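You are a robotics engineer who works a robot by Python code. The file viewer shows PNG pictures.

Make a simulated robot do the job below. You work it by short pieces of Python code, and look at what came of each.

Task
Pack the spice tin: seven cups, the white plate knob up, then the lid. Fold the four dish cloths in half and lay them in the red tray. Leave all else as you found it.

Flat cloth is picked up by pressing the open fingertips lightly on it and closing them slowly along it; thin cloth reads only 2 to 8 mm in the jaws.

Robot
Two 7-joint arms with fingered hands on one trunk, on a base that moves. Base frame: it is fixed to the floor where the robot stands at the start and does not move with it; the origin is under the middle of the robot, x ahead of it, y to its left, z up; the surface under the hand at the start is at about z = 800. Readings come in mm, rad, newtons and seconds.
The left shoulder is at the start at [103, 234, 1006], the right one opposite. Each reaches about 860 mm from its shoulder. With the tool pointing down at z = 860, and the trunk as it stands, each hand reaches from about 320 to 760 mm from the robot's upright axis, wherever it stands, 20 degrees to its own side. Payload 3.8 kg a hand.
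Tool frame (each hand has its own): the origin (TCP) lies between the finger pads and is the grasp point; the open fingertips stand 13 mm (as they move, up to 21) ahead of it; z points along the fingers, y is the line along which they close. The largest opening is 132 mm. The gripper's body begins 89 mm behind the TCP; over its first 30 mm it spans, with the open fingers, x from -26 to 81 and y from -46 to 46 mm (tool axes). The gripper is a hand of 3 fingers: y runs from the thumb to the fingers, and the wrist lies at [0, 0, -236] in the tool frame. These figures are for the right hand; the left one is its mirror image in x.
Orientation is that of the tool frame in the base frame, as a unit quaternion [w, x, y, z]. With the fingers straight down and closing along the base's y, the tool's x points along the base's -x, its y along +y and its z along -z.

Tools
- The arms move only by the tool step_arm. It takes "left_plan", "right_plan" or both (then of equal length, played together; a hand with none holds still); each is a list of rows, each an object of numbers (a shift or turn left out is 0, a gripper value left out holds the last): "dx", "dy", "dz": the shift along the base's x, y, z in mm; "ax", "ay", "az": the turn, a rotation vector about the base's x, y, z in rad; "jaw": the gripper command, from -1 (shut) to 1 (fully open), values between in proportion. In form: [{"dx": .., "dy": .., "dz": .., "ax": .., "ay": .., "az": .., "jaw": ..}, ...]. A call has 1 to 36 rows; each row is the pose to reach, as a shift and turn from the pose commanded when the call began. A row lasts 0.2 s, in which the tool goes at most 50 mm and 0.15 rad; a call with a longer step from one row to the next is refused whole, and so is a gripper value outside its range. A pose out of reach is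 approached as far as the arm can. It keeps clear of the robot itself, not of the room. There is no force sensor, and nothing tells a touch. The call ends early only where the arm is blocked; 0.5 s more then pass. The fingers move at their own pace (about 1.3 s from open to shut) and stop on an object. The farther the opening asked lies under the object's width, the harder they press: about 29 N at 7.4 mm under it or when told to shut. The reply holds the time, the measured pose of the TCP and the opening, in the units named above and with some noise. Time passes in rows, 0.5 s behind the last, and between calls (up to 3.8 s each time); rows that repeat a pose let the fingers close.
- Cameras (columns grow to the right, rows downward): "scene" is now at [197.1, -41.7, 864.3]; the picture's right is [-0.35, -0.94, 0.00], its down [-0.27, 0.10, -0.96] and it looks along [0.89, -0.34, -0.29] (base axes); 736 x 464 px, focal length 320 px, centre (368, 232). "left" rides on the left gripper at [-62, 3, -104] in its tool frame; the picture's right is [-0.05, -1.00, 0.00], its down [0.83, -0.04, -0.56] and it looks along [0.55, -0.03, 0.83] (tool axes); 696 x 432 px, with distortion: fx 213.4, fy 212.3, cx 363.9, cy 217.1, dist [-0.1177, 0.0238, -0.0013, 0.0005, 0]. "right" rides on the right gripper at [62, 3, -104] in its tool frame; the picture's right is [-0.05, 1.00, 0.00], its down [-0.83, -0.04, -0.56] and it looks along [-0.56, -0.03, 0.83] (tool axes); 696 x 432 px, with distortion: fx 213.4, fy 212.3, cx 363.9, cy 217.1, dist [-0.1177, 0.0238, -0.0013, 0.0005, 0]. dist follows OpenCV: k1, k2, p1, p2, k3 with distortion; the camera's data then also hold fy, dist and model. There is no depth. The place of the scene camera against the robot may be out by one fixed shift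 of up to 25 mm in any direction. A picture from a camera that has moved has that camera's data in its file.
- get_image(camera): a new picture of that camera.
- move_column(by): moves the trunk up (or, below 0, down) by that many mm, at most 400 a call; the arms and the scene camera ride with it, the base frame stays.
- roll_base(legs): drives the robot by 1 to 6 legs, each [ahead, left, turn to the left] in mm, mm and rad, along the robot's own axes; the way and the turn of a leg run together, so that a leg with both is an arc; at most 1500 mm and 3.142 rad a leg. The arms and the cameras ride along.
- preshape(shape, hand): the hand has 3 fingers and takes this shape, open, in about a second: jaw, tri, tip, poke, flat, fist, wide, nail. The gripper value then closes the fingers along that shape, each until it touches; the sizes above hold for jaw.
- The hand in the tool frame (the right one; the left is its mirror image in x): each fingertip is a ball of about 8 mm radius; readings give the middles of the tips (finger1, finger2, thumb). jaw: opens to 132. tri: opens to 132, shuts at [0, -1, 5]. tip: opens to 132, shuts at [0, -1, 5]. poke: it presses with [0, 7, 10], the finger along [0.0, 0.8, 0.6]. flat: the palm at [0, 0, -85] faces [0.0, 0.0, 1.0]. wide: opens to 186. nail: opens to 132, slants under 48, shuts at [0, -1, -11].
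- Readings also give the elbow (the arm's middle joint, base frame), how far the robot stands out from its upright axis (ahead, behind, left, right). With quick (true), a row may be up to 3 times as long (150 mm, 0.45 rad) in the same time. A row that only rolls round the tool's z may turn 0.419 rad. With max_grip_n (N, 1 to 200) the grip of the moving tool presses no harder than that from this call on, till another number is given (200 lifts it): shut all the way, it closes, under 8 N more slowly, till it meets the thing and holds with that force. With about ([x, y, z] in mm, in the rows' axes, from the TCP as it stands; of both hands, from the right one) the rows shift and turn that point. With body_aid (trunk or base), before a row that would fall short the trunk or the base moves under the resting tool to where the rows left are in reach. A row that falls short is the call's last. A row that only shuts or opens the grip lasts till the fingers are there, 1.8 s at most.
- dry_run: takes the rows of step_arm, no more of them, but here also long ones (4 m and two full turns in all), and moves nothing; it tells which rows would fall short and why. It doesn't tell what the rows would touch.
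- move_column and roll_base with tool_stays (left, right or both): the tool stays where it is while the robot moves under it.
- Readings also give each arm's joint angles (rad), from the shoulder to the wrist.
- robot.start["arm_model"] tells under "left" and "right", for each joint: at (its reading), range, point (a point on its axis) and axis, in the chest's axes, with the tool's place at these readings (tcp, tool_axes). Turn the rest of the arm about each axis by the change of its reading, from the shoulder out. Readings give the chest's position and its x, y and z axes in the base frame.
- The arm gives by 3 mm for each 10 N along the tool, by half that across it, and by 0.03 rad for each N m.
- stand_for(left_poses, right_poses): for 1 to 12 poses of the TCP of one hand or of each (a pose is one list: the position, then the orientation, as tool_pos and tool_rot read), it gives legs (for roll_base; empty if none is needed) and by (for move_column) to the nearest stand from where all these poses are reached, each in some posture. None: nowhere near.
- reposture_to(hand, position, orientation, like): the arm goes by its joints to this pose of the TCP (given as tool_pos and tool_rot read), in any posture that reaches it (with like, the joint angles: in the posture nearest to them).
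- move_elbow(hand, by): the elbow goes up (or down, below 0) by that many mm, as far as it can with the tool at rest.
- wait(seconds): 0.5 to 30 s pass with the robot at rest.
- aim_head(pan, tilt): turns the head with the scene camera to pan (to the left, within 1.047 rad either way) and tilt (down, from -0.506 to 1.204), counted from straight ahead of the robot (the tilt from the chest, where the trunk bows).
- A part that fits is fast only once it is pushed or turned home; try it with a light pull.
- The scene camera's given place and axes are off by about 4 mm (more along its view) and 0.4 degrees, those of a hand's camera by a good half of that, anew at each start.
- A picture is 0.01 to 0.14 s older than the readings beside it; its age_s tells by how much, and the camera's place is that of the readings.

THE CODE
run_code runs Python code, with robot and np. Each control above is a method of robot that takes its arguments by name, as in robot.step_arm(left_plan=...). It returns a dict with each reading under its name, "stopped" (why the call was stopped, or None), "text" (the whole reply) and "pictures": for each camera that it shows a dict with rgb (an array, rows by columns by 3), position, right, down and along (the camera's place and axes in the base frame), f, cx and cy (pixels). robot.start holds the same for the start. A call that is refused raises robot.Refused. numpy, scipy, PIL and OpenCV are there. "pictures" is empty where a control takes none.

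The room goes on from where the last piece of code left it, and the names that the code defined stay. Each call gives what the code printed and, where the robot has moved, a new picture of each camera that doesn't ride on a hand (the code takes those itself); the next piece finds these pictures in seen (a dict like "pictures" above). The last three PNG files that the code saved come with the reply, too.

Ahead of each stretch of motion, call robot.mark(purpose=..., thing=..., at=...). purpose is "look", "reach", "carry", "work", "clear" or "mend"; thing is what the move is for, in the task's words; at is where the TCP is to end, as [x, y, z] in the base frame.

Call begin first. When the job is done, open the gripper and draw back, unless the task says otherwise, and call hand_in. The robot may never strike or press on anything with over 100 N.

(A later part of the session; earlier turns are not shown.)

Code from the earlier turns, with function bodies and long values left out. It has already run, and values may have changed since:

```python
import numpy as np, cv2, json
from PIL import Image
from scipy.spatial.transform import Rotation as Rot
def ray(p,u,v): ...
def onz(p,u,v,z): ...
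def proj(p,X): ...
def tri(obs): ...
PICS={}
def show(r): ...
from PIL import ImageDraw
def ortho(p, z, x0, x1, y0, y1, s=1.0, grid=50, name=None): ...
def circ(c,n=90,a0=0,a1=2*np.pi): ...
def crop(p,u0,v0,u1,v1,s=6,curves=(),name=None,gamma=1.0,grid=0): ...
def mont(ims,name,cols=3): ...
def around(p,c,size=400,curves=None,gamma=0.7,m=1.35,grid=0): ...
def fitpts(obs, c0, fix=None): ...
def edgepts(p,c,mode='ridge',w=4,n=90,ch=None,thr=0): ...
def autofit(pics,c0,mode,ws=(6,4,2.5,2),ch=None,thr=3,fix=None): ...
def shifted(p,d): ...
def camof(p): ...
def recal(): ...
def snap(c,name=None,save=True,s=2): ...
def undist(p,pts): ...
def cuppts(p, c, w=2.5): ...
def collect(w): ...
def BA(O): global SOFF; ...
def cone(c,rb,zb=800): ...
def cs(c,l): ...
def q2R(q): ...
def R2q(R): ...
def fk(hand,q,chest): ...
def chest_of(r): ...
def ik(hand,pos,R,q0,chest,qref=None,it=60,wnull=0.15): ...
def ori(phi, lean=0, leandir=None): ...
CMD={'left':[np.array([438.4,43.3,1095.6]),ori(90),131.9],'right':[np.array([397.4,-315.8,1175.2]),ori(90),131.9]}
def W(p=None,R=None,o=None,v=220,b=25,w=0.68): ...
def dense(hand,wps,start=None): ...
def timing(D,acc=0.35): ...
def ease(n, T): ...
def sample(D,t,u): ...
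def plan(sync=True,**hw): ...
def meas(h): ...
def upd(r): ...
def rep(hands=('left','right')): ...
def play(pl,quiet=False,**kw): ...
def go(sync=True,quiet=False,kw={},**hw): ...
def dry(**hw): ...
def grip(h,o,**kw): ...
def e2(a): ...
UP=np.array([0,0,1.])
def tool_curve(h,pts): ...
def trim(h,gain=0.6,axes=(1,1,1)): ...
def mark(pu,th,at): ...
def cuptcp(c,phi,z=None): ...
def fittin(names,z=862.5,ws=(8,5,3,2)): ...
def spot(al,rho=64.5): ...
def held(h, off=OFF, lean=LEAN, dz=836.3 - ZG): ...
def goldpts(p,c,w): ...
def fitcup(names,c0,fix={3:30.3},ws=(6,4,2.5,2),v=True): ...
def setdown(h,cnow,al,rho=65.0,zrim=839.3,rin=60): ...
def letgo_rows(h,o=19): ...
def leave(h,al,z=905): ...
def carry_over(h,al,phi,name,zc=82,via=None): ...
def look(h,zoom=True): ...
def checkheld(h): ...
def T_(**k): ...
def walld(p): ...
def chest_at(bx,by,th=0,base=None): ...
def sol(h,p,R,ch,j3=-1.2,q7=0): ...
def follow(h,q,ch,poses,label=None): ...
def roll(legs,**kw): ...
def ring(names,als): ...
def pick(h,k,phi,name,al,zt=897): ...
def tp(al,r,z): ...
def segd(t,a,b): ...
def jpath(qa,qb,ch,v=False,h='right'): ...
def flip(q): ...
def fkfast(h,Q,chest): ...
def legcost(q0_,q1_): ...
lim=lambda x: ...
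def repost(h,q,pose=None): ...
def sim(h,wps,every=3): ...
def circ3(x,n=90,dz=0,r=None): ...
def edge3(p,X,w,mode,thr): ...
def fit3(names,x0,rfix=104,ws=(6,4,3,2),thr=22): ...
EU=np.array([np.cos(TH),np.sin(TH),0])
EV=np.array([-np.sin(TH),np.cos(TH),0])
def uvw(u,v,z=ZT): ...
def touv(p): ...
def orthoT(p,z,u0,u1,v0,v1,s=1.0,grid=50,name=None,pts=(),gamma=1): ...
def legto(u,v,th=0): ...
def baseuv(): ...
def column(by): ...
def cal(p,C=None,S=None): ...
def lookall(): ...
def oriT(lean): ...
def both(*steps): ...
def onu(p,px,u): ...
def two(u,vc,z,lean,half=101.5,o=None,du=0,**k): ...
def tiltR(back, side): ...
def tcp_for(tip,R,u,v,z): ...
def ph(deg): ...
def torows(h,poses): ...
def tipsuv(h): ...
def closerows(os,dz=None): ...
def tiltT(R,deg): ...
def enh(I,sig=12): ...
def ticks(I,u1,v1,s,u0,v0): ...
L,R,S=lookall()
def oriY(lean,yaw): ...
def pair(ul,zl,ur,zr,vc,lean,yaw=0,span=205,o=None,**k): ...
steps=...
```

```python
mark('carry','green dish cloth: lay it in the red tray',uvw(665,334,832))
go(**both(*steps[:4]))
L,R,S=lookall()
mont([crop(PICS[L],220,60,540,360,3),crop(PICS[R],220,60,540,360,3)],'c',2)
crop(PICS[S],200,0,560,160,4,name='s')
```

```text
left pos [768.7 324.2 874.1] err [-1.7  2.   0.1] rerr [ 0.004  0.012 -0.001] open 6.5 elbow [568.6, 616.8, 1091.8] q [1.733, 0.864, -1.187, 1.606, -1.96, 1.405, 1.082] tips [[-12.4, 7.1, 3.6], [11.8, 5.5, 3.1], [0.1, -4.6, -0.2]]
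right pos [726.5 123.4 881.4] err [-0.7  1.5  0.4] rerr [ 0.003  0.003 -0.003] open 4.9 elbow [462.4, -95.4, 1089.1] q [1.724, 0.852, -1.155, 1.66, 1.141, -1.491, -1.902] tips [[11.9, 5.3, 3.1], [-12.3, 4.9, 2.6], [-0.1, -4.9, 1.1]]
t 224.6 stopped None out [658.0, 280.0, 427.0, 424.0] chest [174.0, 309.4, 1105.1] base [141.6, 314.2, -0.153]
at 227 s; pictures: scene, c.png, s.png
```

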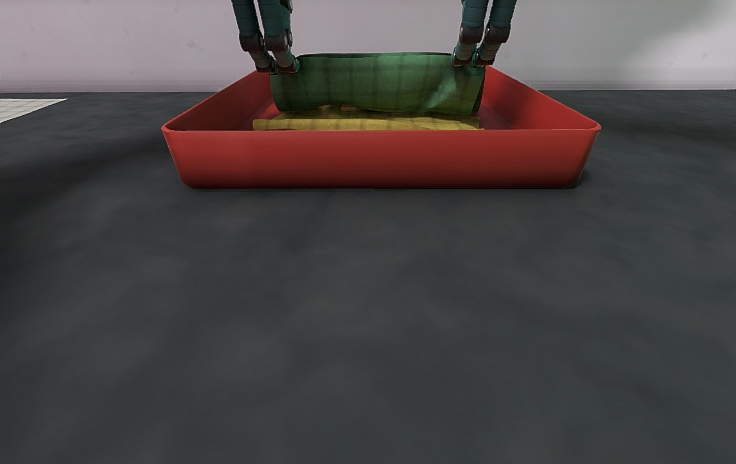

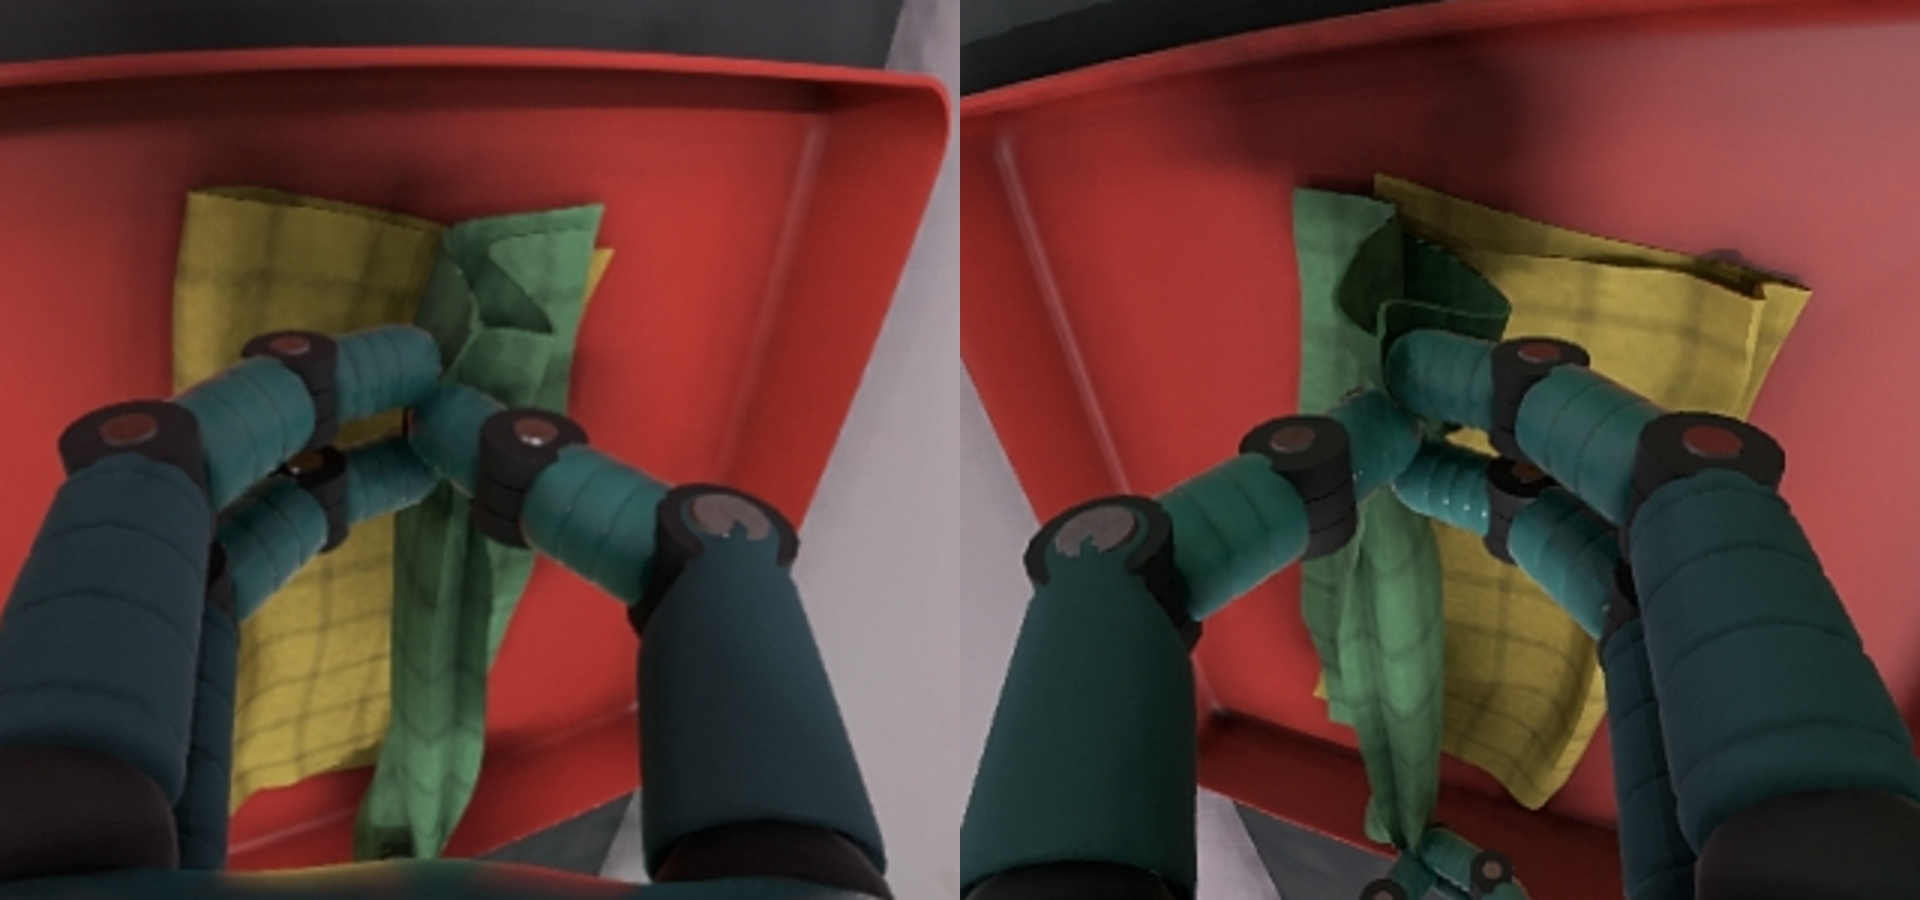

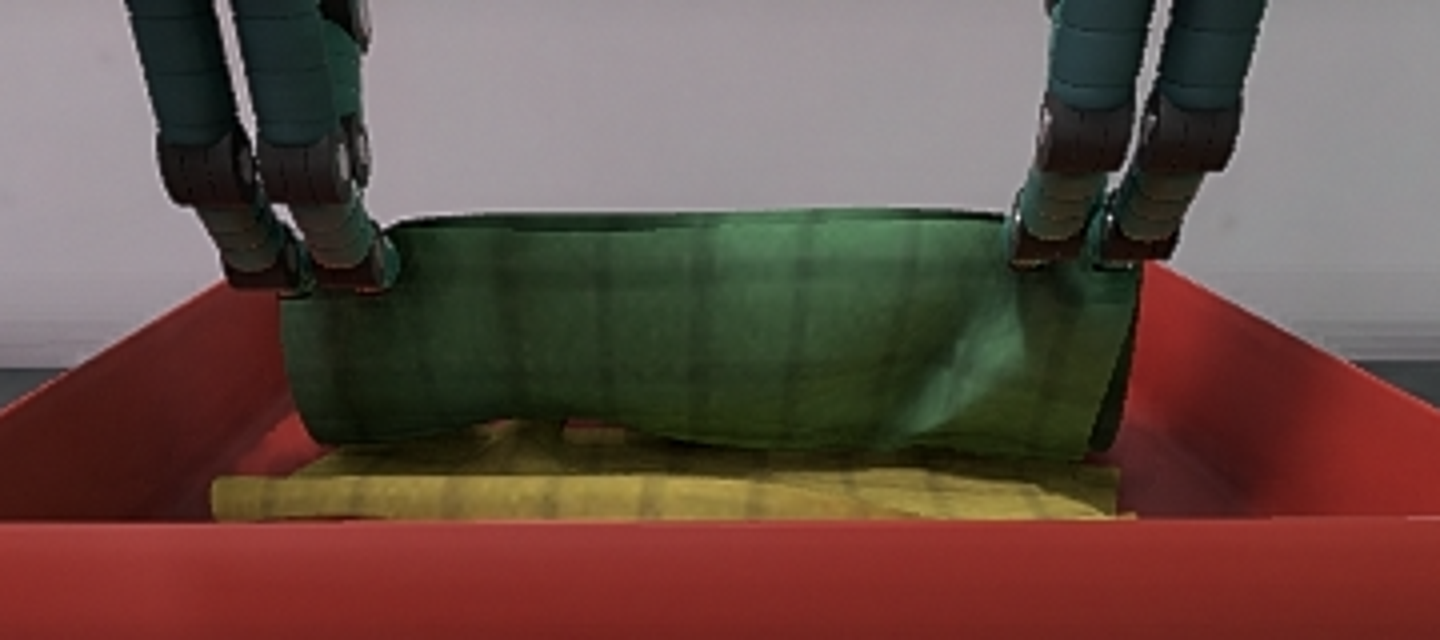

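```python
go(**both(*steps[4:]))
L,R,S=lookall()
mont([crop(PICS[L],200,60,560,360,2),crop(PICS[R],180,60,540,360,2)],'c',2)
mont([orthoT(PICS[k],810,540,890,150,510,2,50) for k in(L,R)],'o',2)
```

```text
left pos [735.7 326.9 832.1] err [ 0.  -0.1  0.1] rerr [-0.001  0.009  0.001] open 6.5 elbow [563.7, 619.1, 1070.5] q [1.67, 0.859, -1.203, 1.628, -1.899, 1.405, 1.023] tips [[-12.4, 7.1, 3.6], [11.8, 5.5, 3.1], [0.1, -4.6, -0.2]]
right pos [680.3 131.2 830.8] err [ 0.4  1.4 -0.2] rerr [ 0.003  0.001 -0.004] open 4.9 elbow [453.6, -100.3, 1065.7] q [1.651, 0.848, -1.189, 1.73, 1.182, -1.503, -1.772] tips [[11.9, 5.3, 3.1], [-12.3, 4.9, 2.6], [-0.1, -4.9, 1.1]]
t 228.2 stopped None out [630.0, 280.0, 430.0, 426.0] chest [174.0, 309.6, 1105.3] base [141.6, 314.2, -0.153]
at 228 s; pictures: scene, c.png, o.png
```

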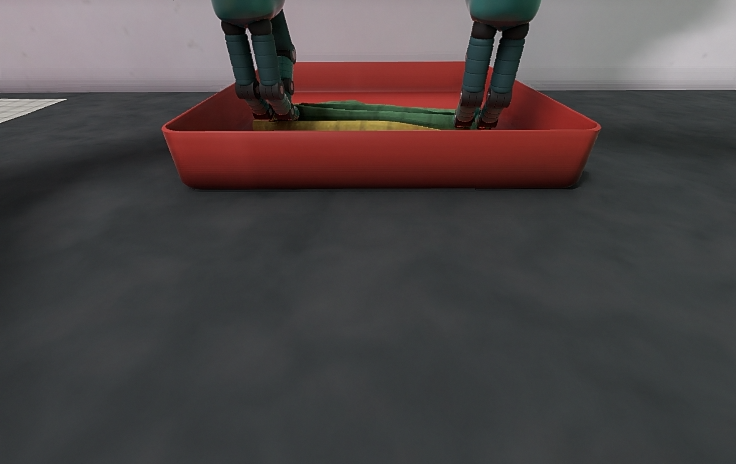

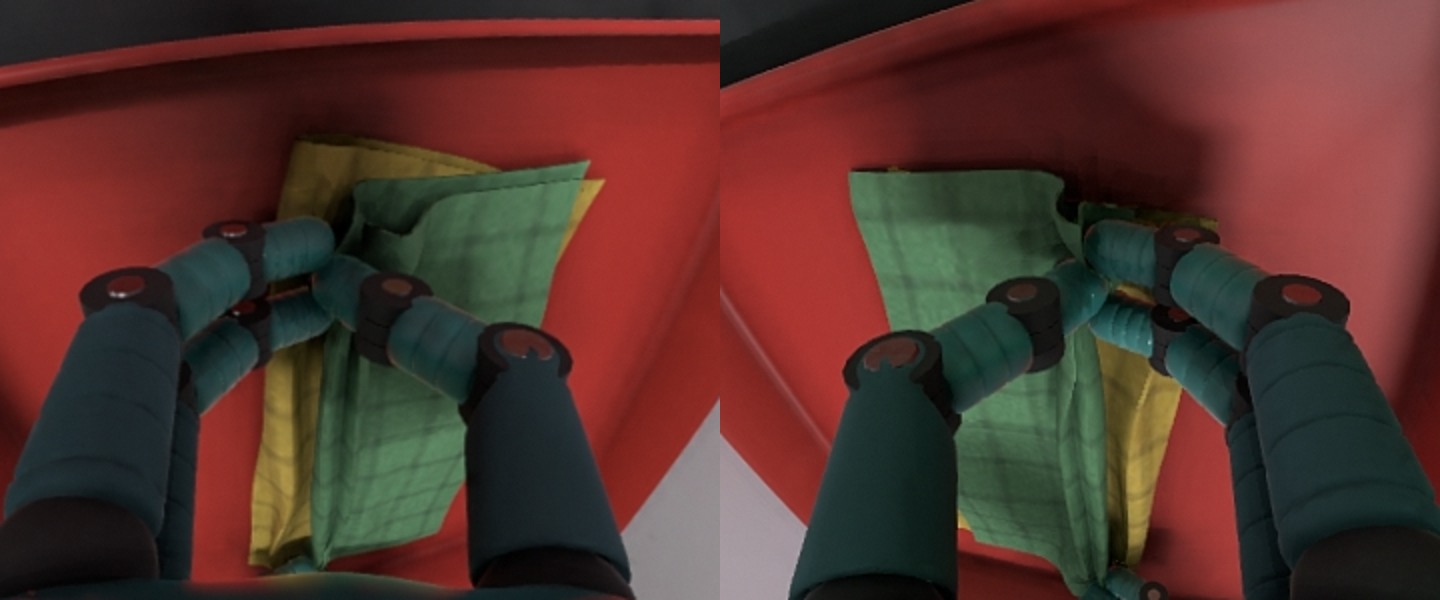

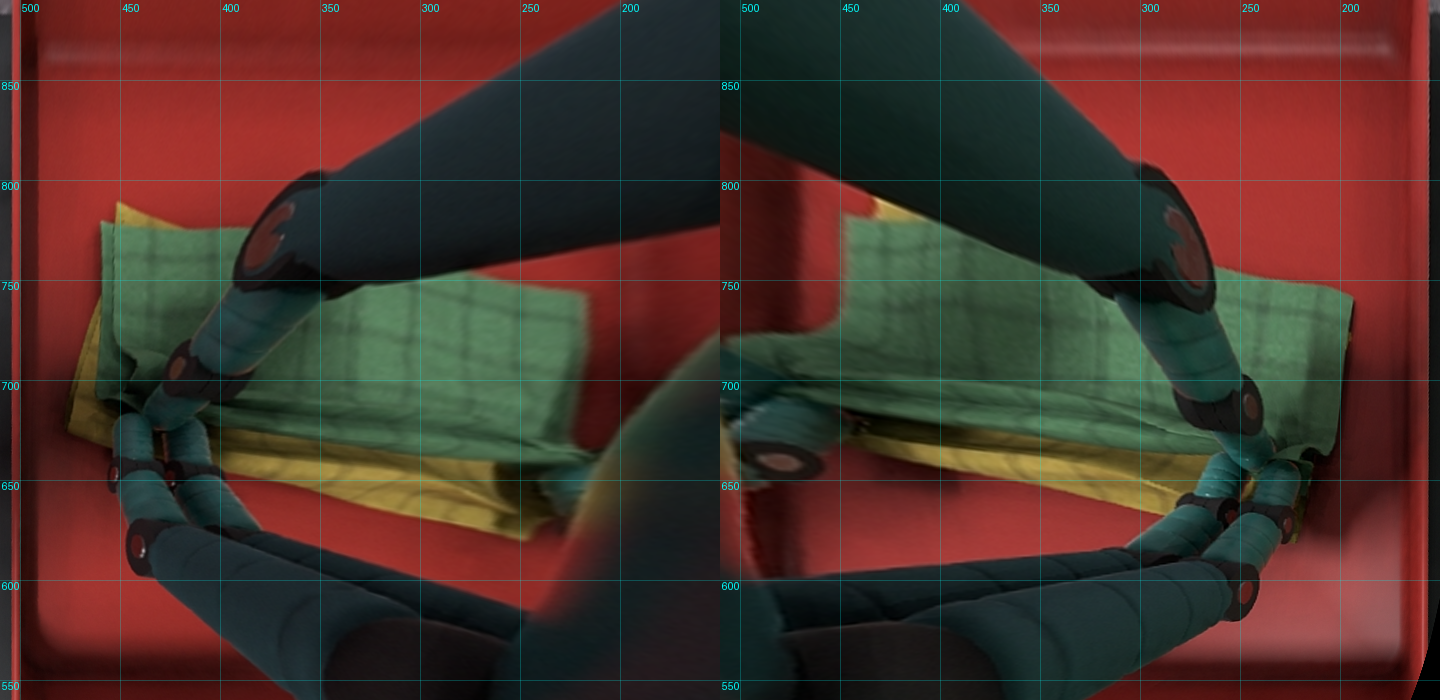

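```python
mark('clear','green dish cloth',uvw(600,332,915))
def release(du=-3):
    pl={}
    for h in('left','right'):
        p,Rr_,o=CMD[h]; pl[h]=[(p+UP*dz+EU*du*f,Rr_,o) for dz,o,f in[(0,12,0.5),(1.5,22,1),(3,28,1),(7,31,1)]]
    return pl
play(release(),quiet=True)
go(**both(pair(668,875,645,875,334,12,-6,o=36,v=130,b=20),pair(620,925,607,925,333,4,-4,span=200,o=42,v=180)))
L,R,S=lookall()
mont([crop(PICS[L],200,40,600,360,2),crop(PICS[R],140,40,540,360,2)],'c',2)
mont([orthoT(PICS[k],812,540,890,150,510,2,50) for k in(L,R)],'o',2)
crop(PICS[S],200,40,560,160,4,name='s')
```

```text
left pos [680.  332.9 926. ] err [1.1 0.1 1. ] rerr [0.003 0.01  0.004] open 41.8 elbow [567.2, 616.3, 1122.3] q [1.829, 0.897, -1.126, 1.676, -1.588, 1.669, 1.11] tips [[-12.0, 28.9, 5.2], [11.9, 28.6, 5.9], [-0.4, -29.6, 4.6]]
right pos [636.5 138.8 925.6] err [1.  1.2 0.6] rerr [ 0.004  0.002 -0.005] open 41.2 elbow [458.4, -105.1, 1109.3] q [1.778, 0.894, -1.056, 1.74, 1.518, -1.719, -1.84] tips [[12.6, 28.8, 5.2], [-12.3, 29.5, 5.4], [0.6, -30.6, 4.3]]
t 231.2 stopped None out [595.0, 280.0, 428.0, 433.0] chest [174.1, 309.4, 1104.8] base [141.6, 314.2, -0.153]
at 231 s; pictures: scene, c.png, o.png, s.png
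```

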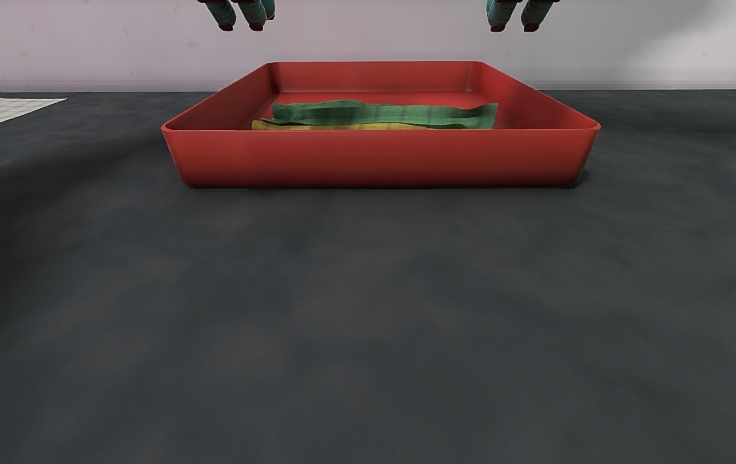

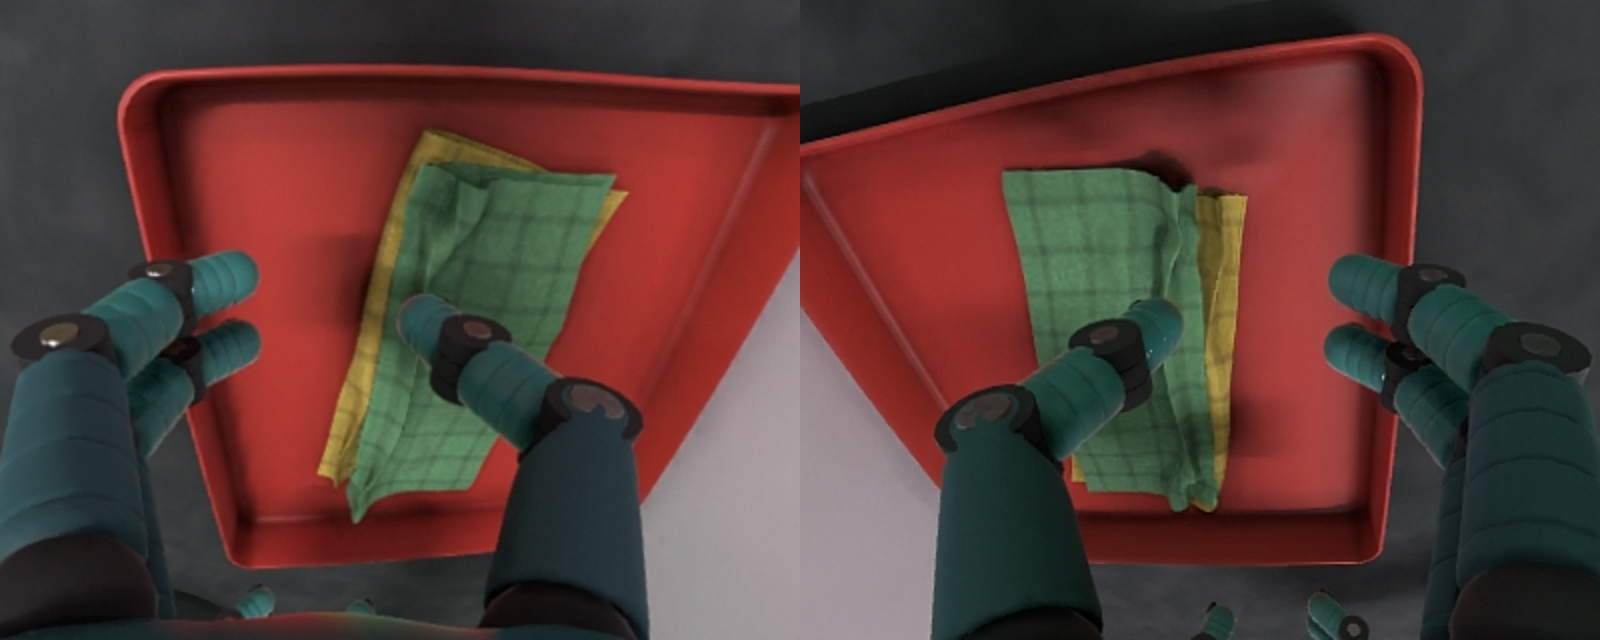

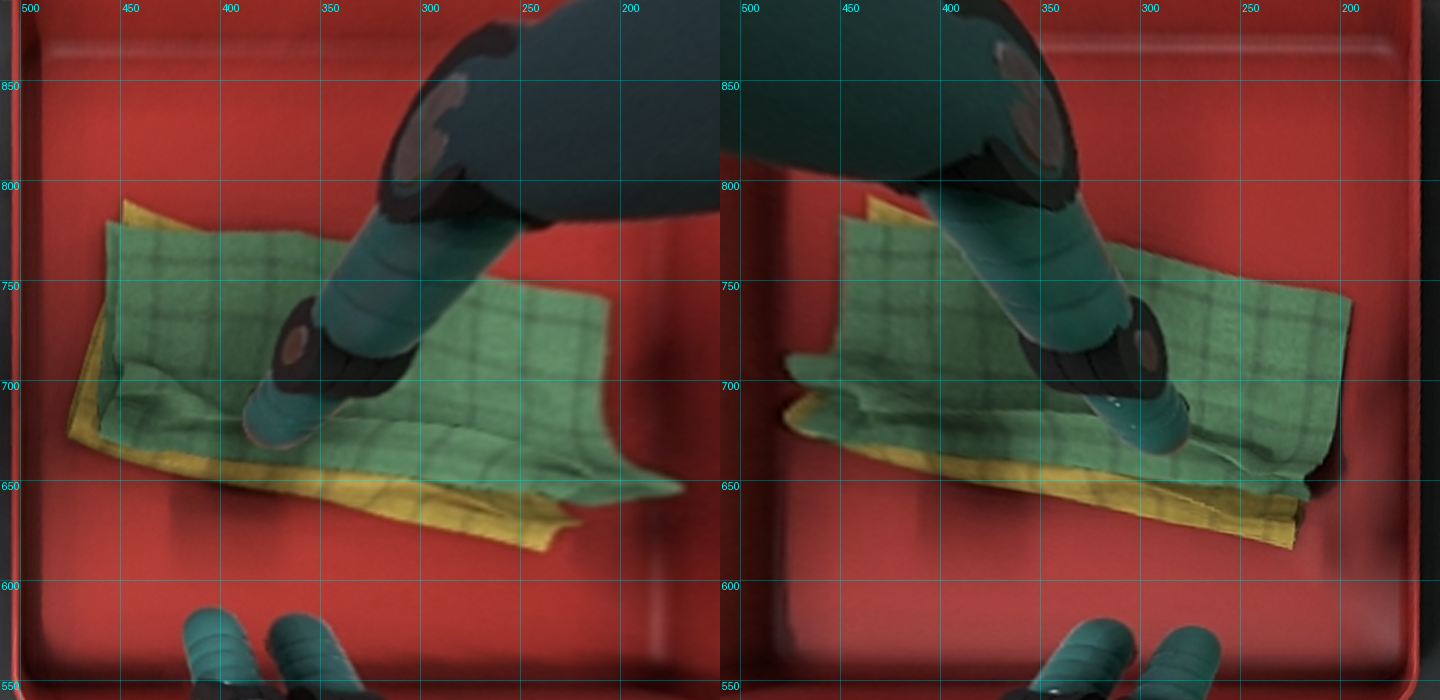

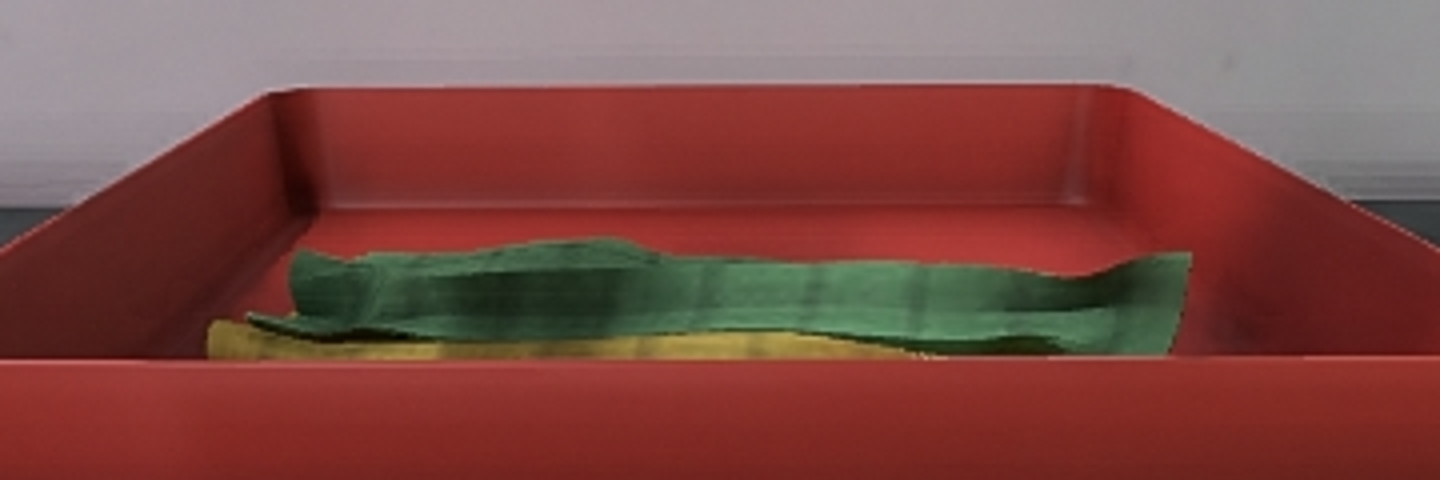

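```python
mont([crop(PICS[L],360,90,530,320,4,grid=10),crop(PICS[R],230,100,400,330,4,grid=10)],'c',2)
crop(PICS[S],240,85,520,140,6,name='s',grid=10)
```

```text
at 231 s; pictures: c.png, s.png
```

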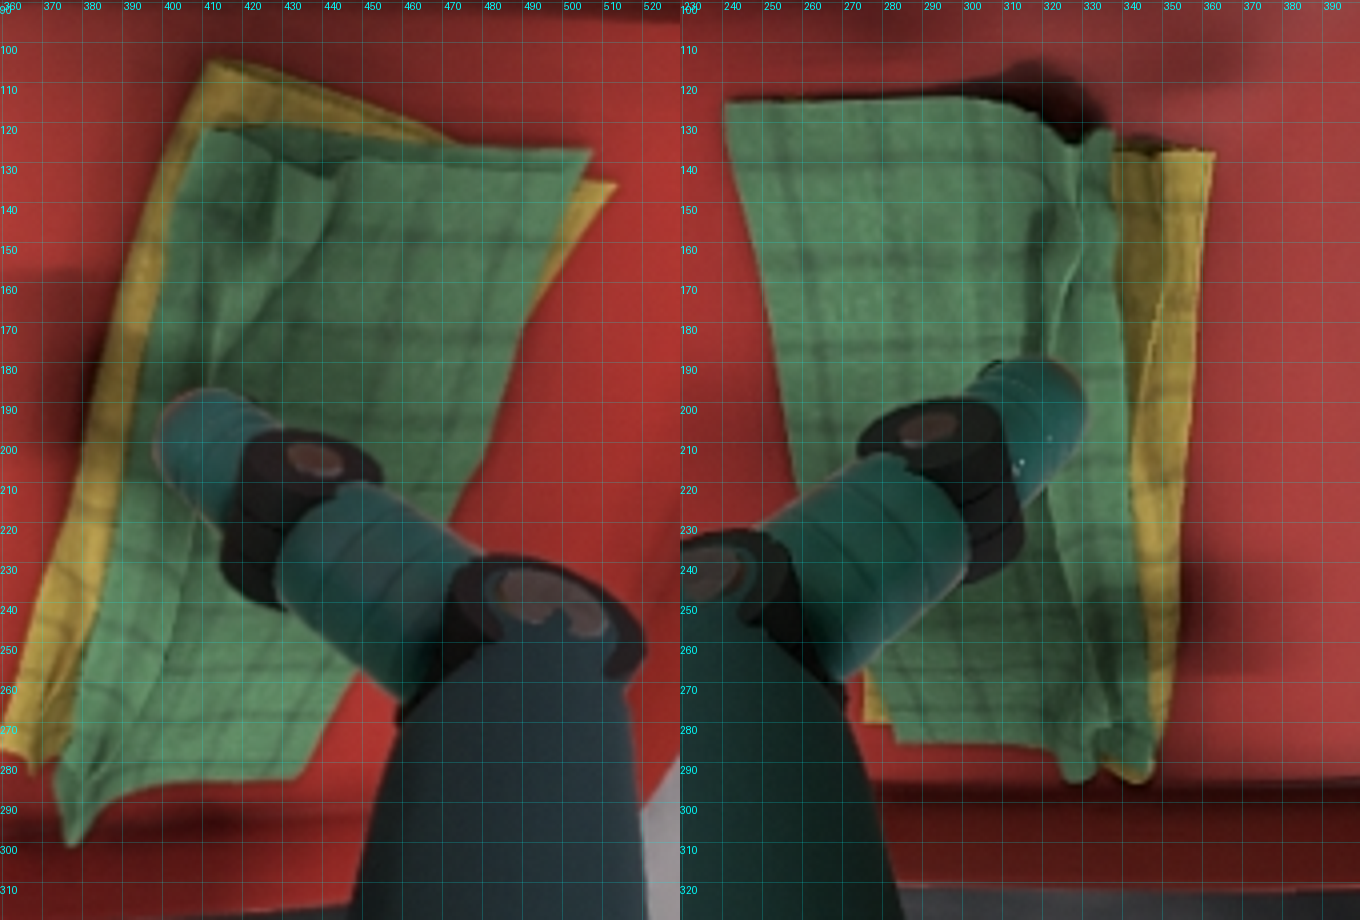

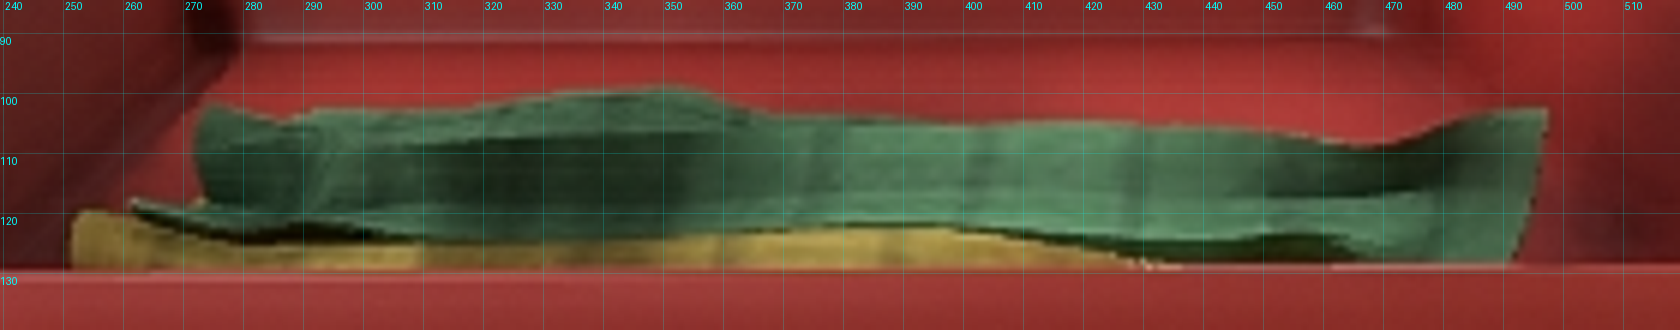

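```python
for nm,obs in dict(rtip=[(PICS[L],377,301),(PICS[S],497,102.5),(PICS[R],327,136)],lridge=[(PICS[L],440,143),(PICS[S],274,102),(PICS[R],328,295)],lfold=[(PICS[L],411,122),(PICS[S],261.5,117.5)],yl=[(PICS[L],412,105),(PICS[S],252,119.5),(PICS[R],345,295)],
    grf=[(PICS[L],433,283),(PICS[R],241,125)],glf=[(PICS[L],501,133),(PICS[R],284,285)]).items():
    X,e=tri(obs); print(nm,touv(X).round(1),X[2].round(1),np.round(e,1))
for px,u in(((400,105),675),((350,99),770),((400,122),655),((330,124),660)):
    X=onu(PICS[S],px,u); print(px,u,touv(X).round(1),X[2].round(1))
```

```text
rtip [642.5 212.9] 841.3 [1.4 0.7 1.3]
lridge [697.4 447.4] 831.4 [3.  3.4 1.7]
lfold [671.1 460.6] 818.9 [0.9 0.9]
yl [675.6 474. ] 814.4 [4.6 2.1 3. ]
grf [745.5 195. ] 801.8 [0.9 0.9]
glf [779.3 449.5] 809.5 [3.2 3.2]
(400, 105) 675 [620.1 406.7] 831.0
(350, 99) 770 [704.9 479.5] 815.0
(400, 122) 655 [600.2 404.6] 819.0
(330, 124) 660 [593.6 479.5] 815.0
at 231 s; pictures: none, as the robot has not moved
```

```python
mark('work','green dish cloth: smooth the fold flat',uvw(622,232,836))
Rs=oriY(12,-6)
wp=[W(uvw(672,234,872),Rs,o=4,v=150,b=20),W(uvw(680,234,830),Rs,v=100,b=6),W(uvw(652,231,830),Rs,v=60,b=6),W(uvw(626,228,835),Rs,v=60)]
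dry(right=wp)
go(right=wp)
L,R,S=lookall()
mont([crop(PICS[L],300,60,560,360,3),crop(PICS[R],230,80,490,380,3)],'c',2)
crop(PICS[S],240,70,520,140,6,name='s',grid=10)
```

```text
11 rows: every row is in reach
right pos [653.2 132.4 834.1] err [-0.3  2.9 -0.9] rerr [ 0.009  0.001 -0.003] open 3.1 elbow [450.0, -110.3, 1068.1] q [1.641, 0.885, -1.168, 1.801, 1.241, -1.531, -1.766] tips [[12.2, 10.1, 4.8], [-11.9, 9.1, 5.1], [0.3, -10.8, 4.5]]
t 233.7 stopped None out [595.0, 280.0, 428.0, 437.0] chest [174.2, 309.4, 1104.6] base [141.6, 314.2, -0.153]
at 234 s; pictures: scene, c.png, s.png
```

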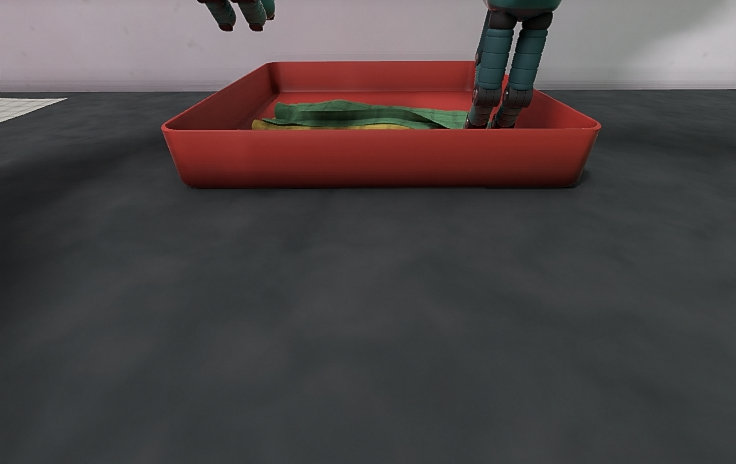

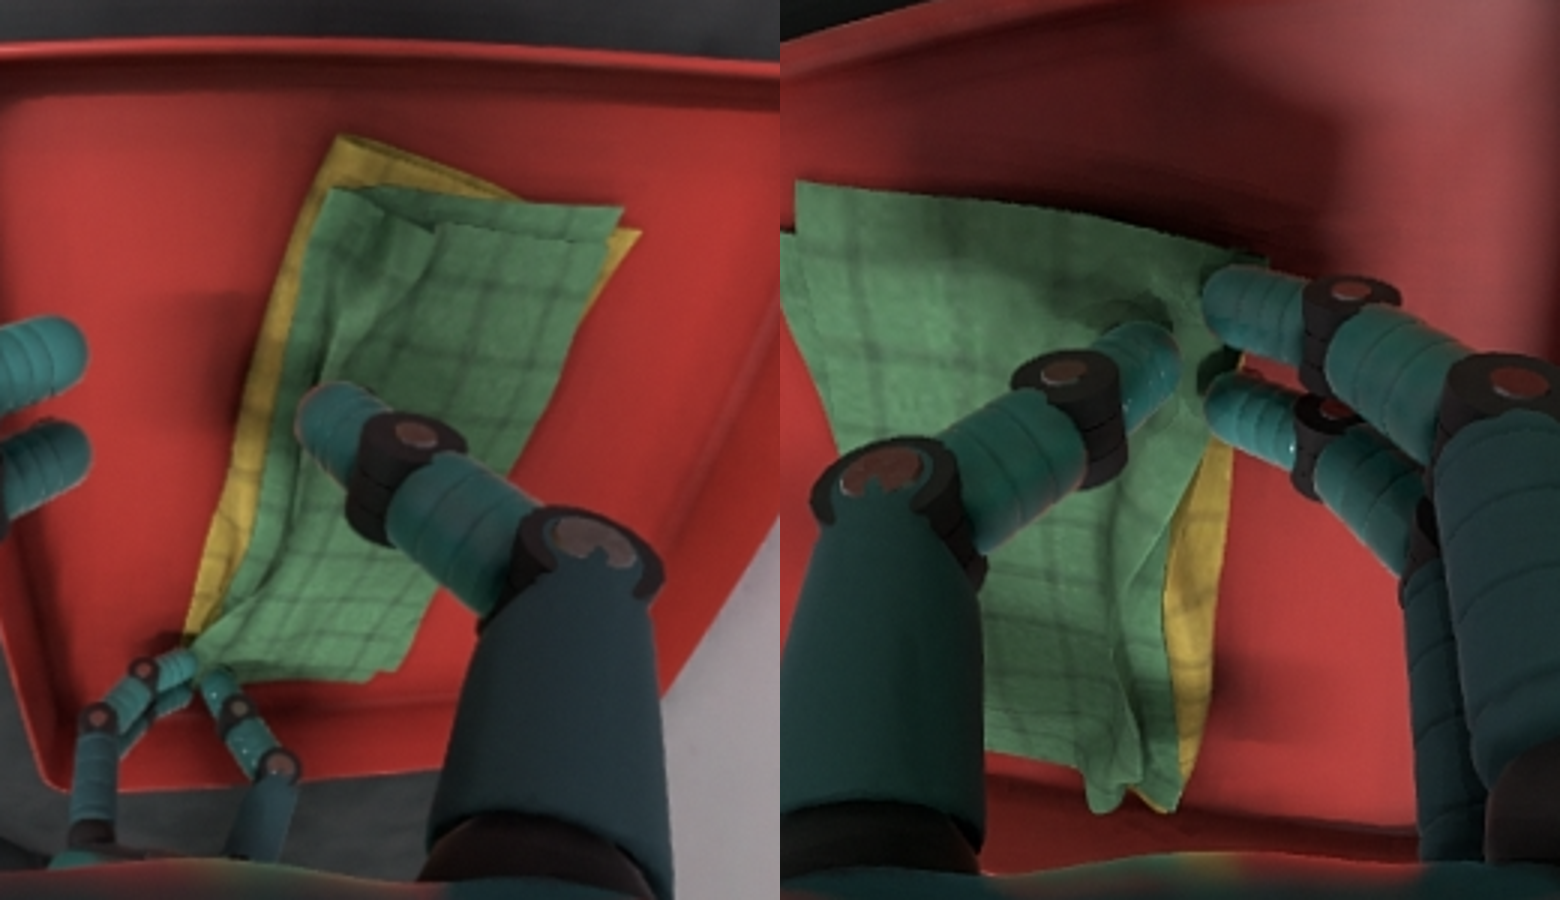

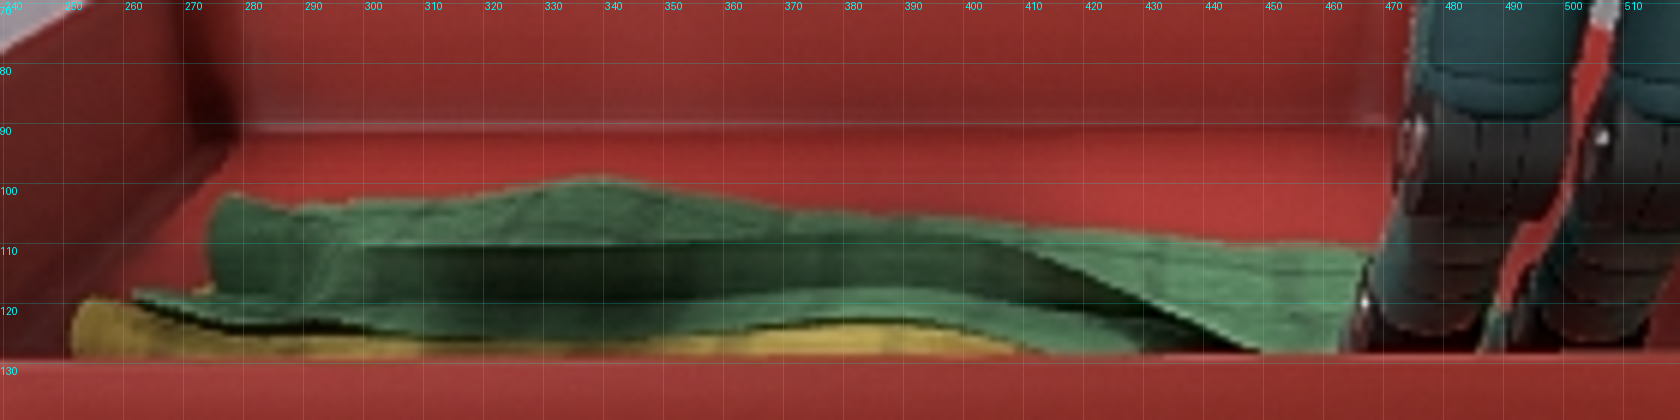

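```python
mark('clear','green dish cloth',uvw(562,333,905))
Rv=oriY(0,-3.8)
wl=[W(uvw(569,431,905),Rv,o=44,v=150)]
wr=[W(uvw(624,228,862),Rs,v=110,b=12),W(uvw(595,232,897),oriY(5,-4),o=30,v=160,b=20),W(uvw(556,235,905),Rv,o=44,v=160)]
dry(left=wl,right=wr,sync=False)
go(sync=False,left=wl,right=wr)
L,R,S=lookall()
mont([orthoT(PICS[k],812,540,890,150,510,2,50) for k in(L,R)],'o',2)
crop(PICS[S],240,70,520,140,6,name='s',grid=10)
```

```text
5 rows: every row is in reach
left pos [629.4 339.  906. ] err [1.2 0.1 1. ] rerr [ 0.002  0.01  -0.003] open 43.4 elbow [564.5, 629.2, 1114.1] q [1.773, 0.922, -1.126, 1.826, -1.546, 1.672, 1.223] tips [[-12.1, 29.8, 4.8], [12.0, 30.1, 5.5], [0.2, -31.1, 4.1]]
right pos [582.5 147.6 905.5] err [-2.9  0.4  0.5] rerr [0.    0.003 0.002] open 42.6 elbow [450.4, -112.9, 1102.0] q [1.73, 0.927, -1.07, 1.897, 1.574, -1.703, -1.73] tips [[12.1, 30.4, 4.5], [-12.2, 30.0, 5.1], [0.2, -30.3, 5.1]]
t 235.8 stopped None out [548.0, 280.0, 436.0, 443.0] chest [173.6, 309.6, 1106.2] base [141.6, 314.2, -0.153]
at 236 s; pictures: scene, o.png, s.png
```

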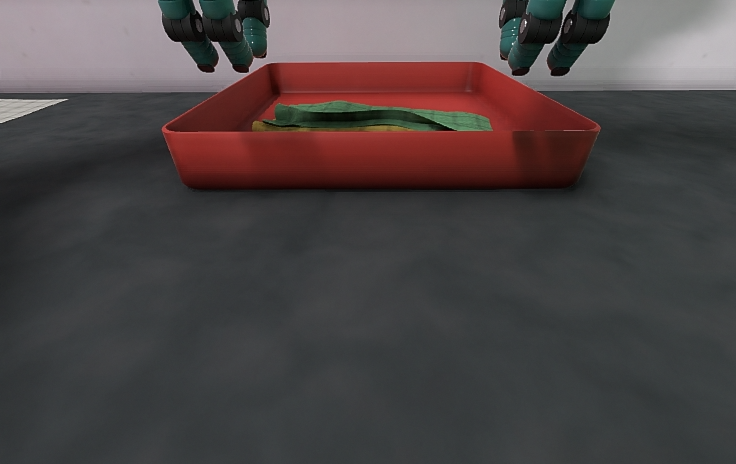

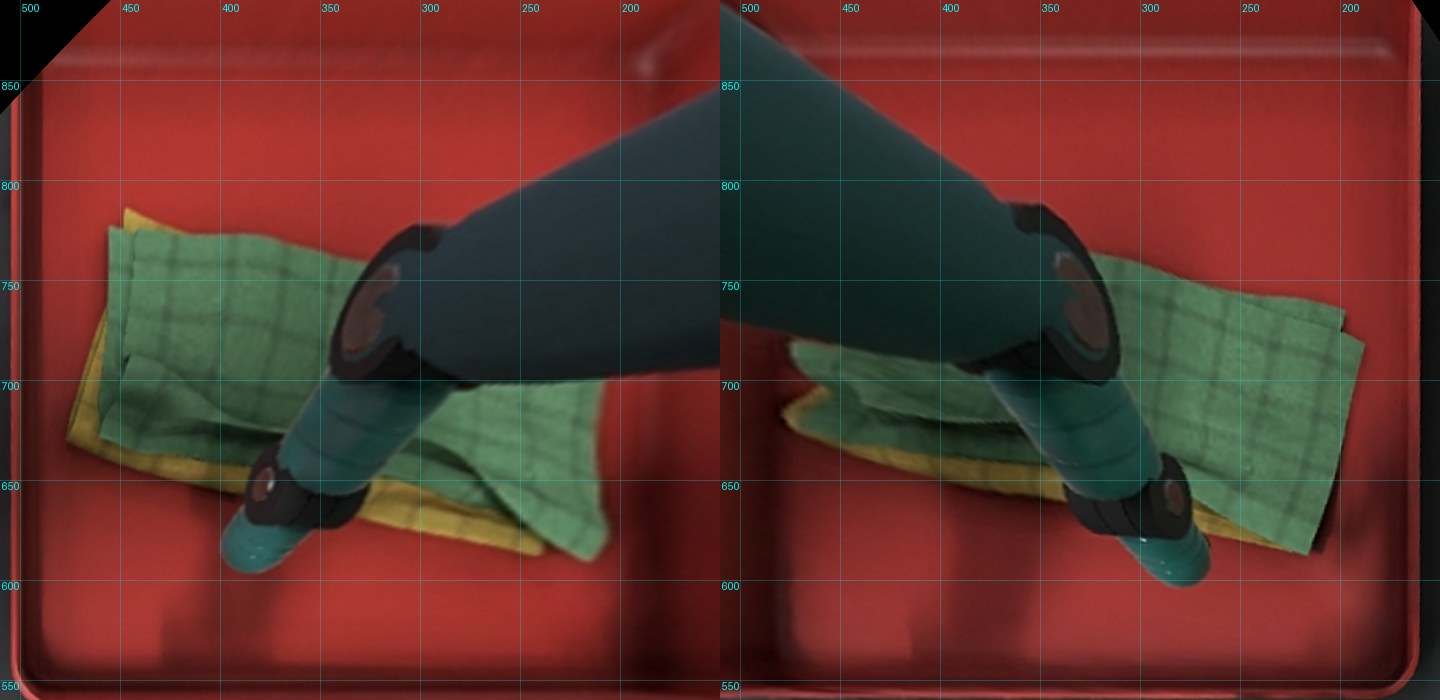

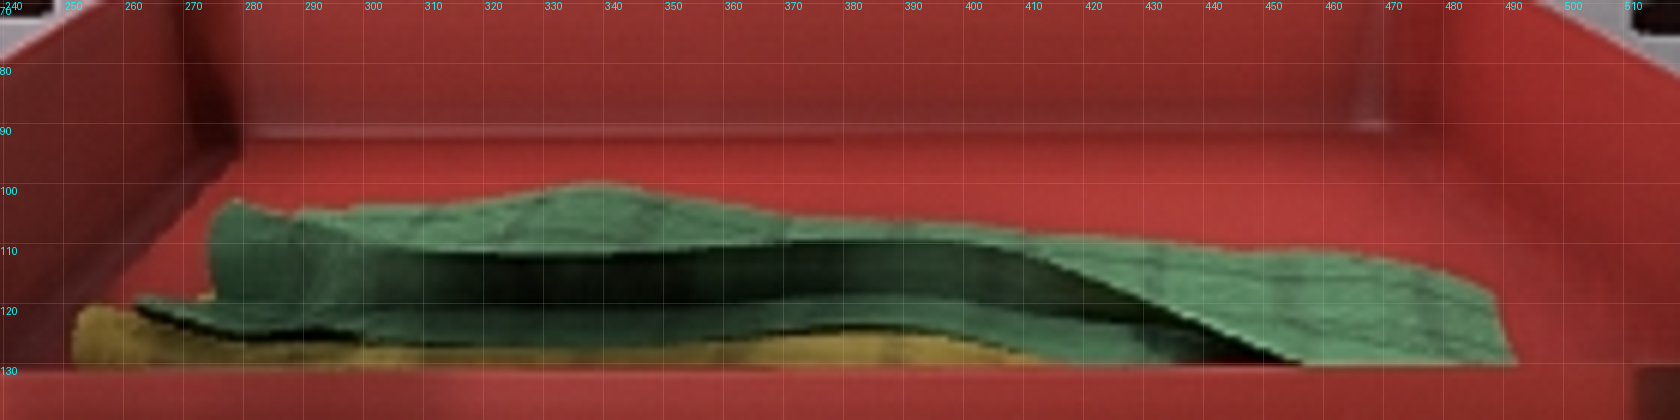

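```python
for k,p in PICS.items():
    a=np.array(p['along']); 
    if a@EV>0.45 and k[0] not in 'R': print(k,touv(np.array(p['position'])).round(0),round(p['position'][2]),(a@EU).round(2),(a@EV).round(2),a[2].round(2))
mont([Image.fromarray(PICS[k]['rgb']) for k in ('L42','L47','R47','R48')],'m',2)
```

```text
S2 [180. 113.] 1026 0.5 0.64 -0.58
L54 [743. 396.] 940 0.09 0.55 -0.83
L55 [744. 394.] 925 0.09 0.55 -0.83
L56 [767. 393.] 923 -0.02 0.55 -0.83
L57 [760. 389.] 957 -0.02 0.55 -0.83
L58 [764. 380.] 927 0.11 0.55 -0.83
L59 [726. 378.] 1009 -0.05 0.56 -0.83
at 236 s; pictures: m.png
```

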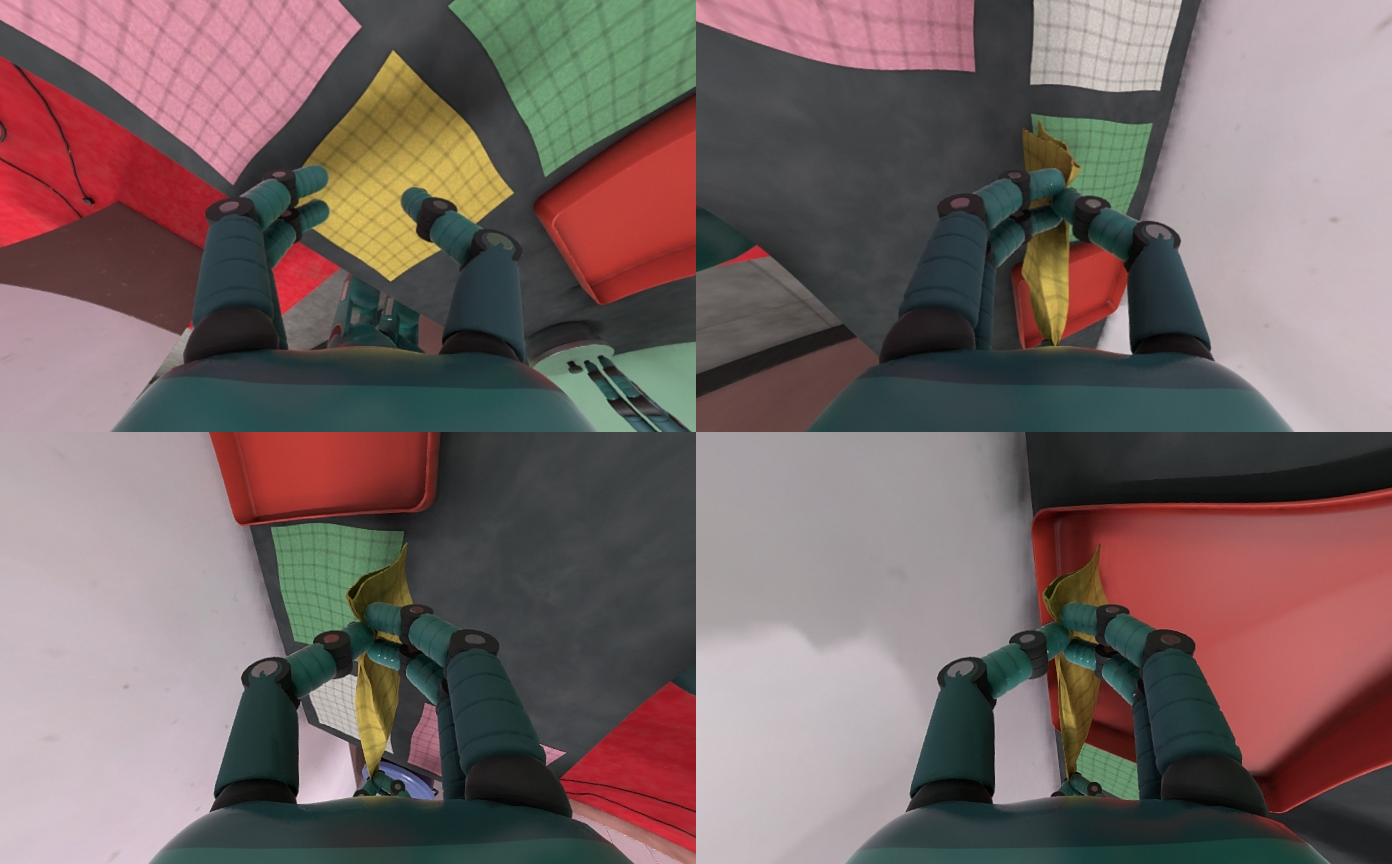

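```python
ks=['R47','L42','R43','R42','S2','R61']
ims=[]
for k in ks:
    I=orthoT(PICS[k],0,-900,1000,400,2300,0.33,200)
    D=ImageDraw.Draw(I); s=0.33
    D.rectangle([((2300-1281)*s,(1000-210)*s),((2300-669)*s,(1000+350)*s)],outline=(255,255,0)); D.text((300,600),k)
    ims.append(I)
mont(ims,'o',3)
mont([Image.fromarray(PICS[k]['rgb']) for k in ('R43','R42','S2','R41')],'m',2)
```

```text
at 236 s; pictures: o.png, m.png
```

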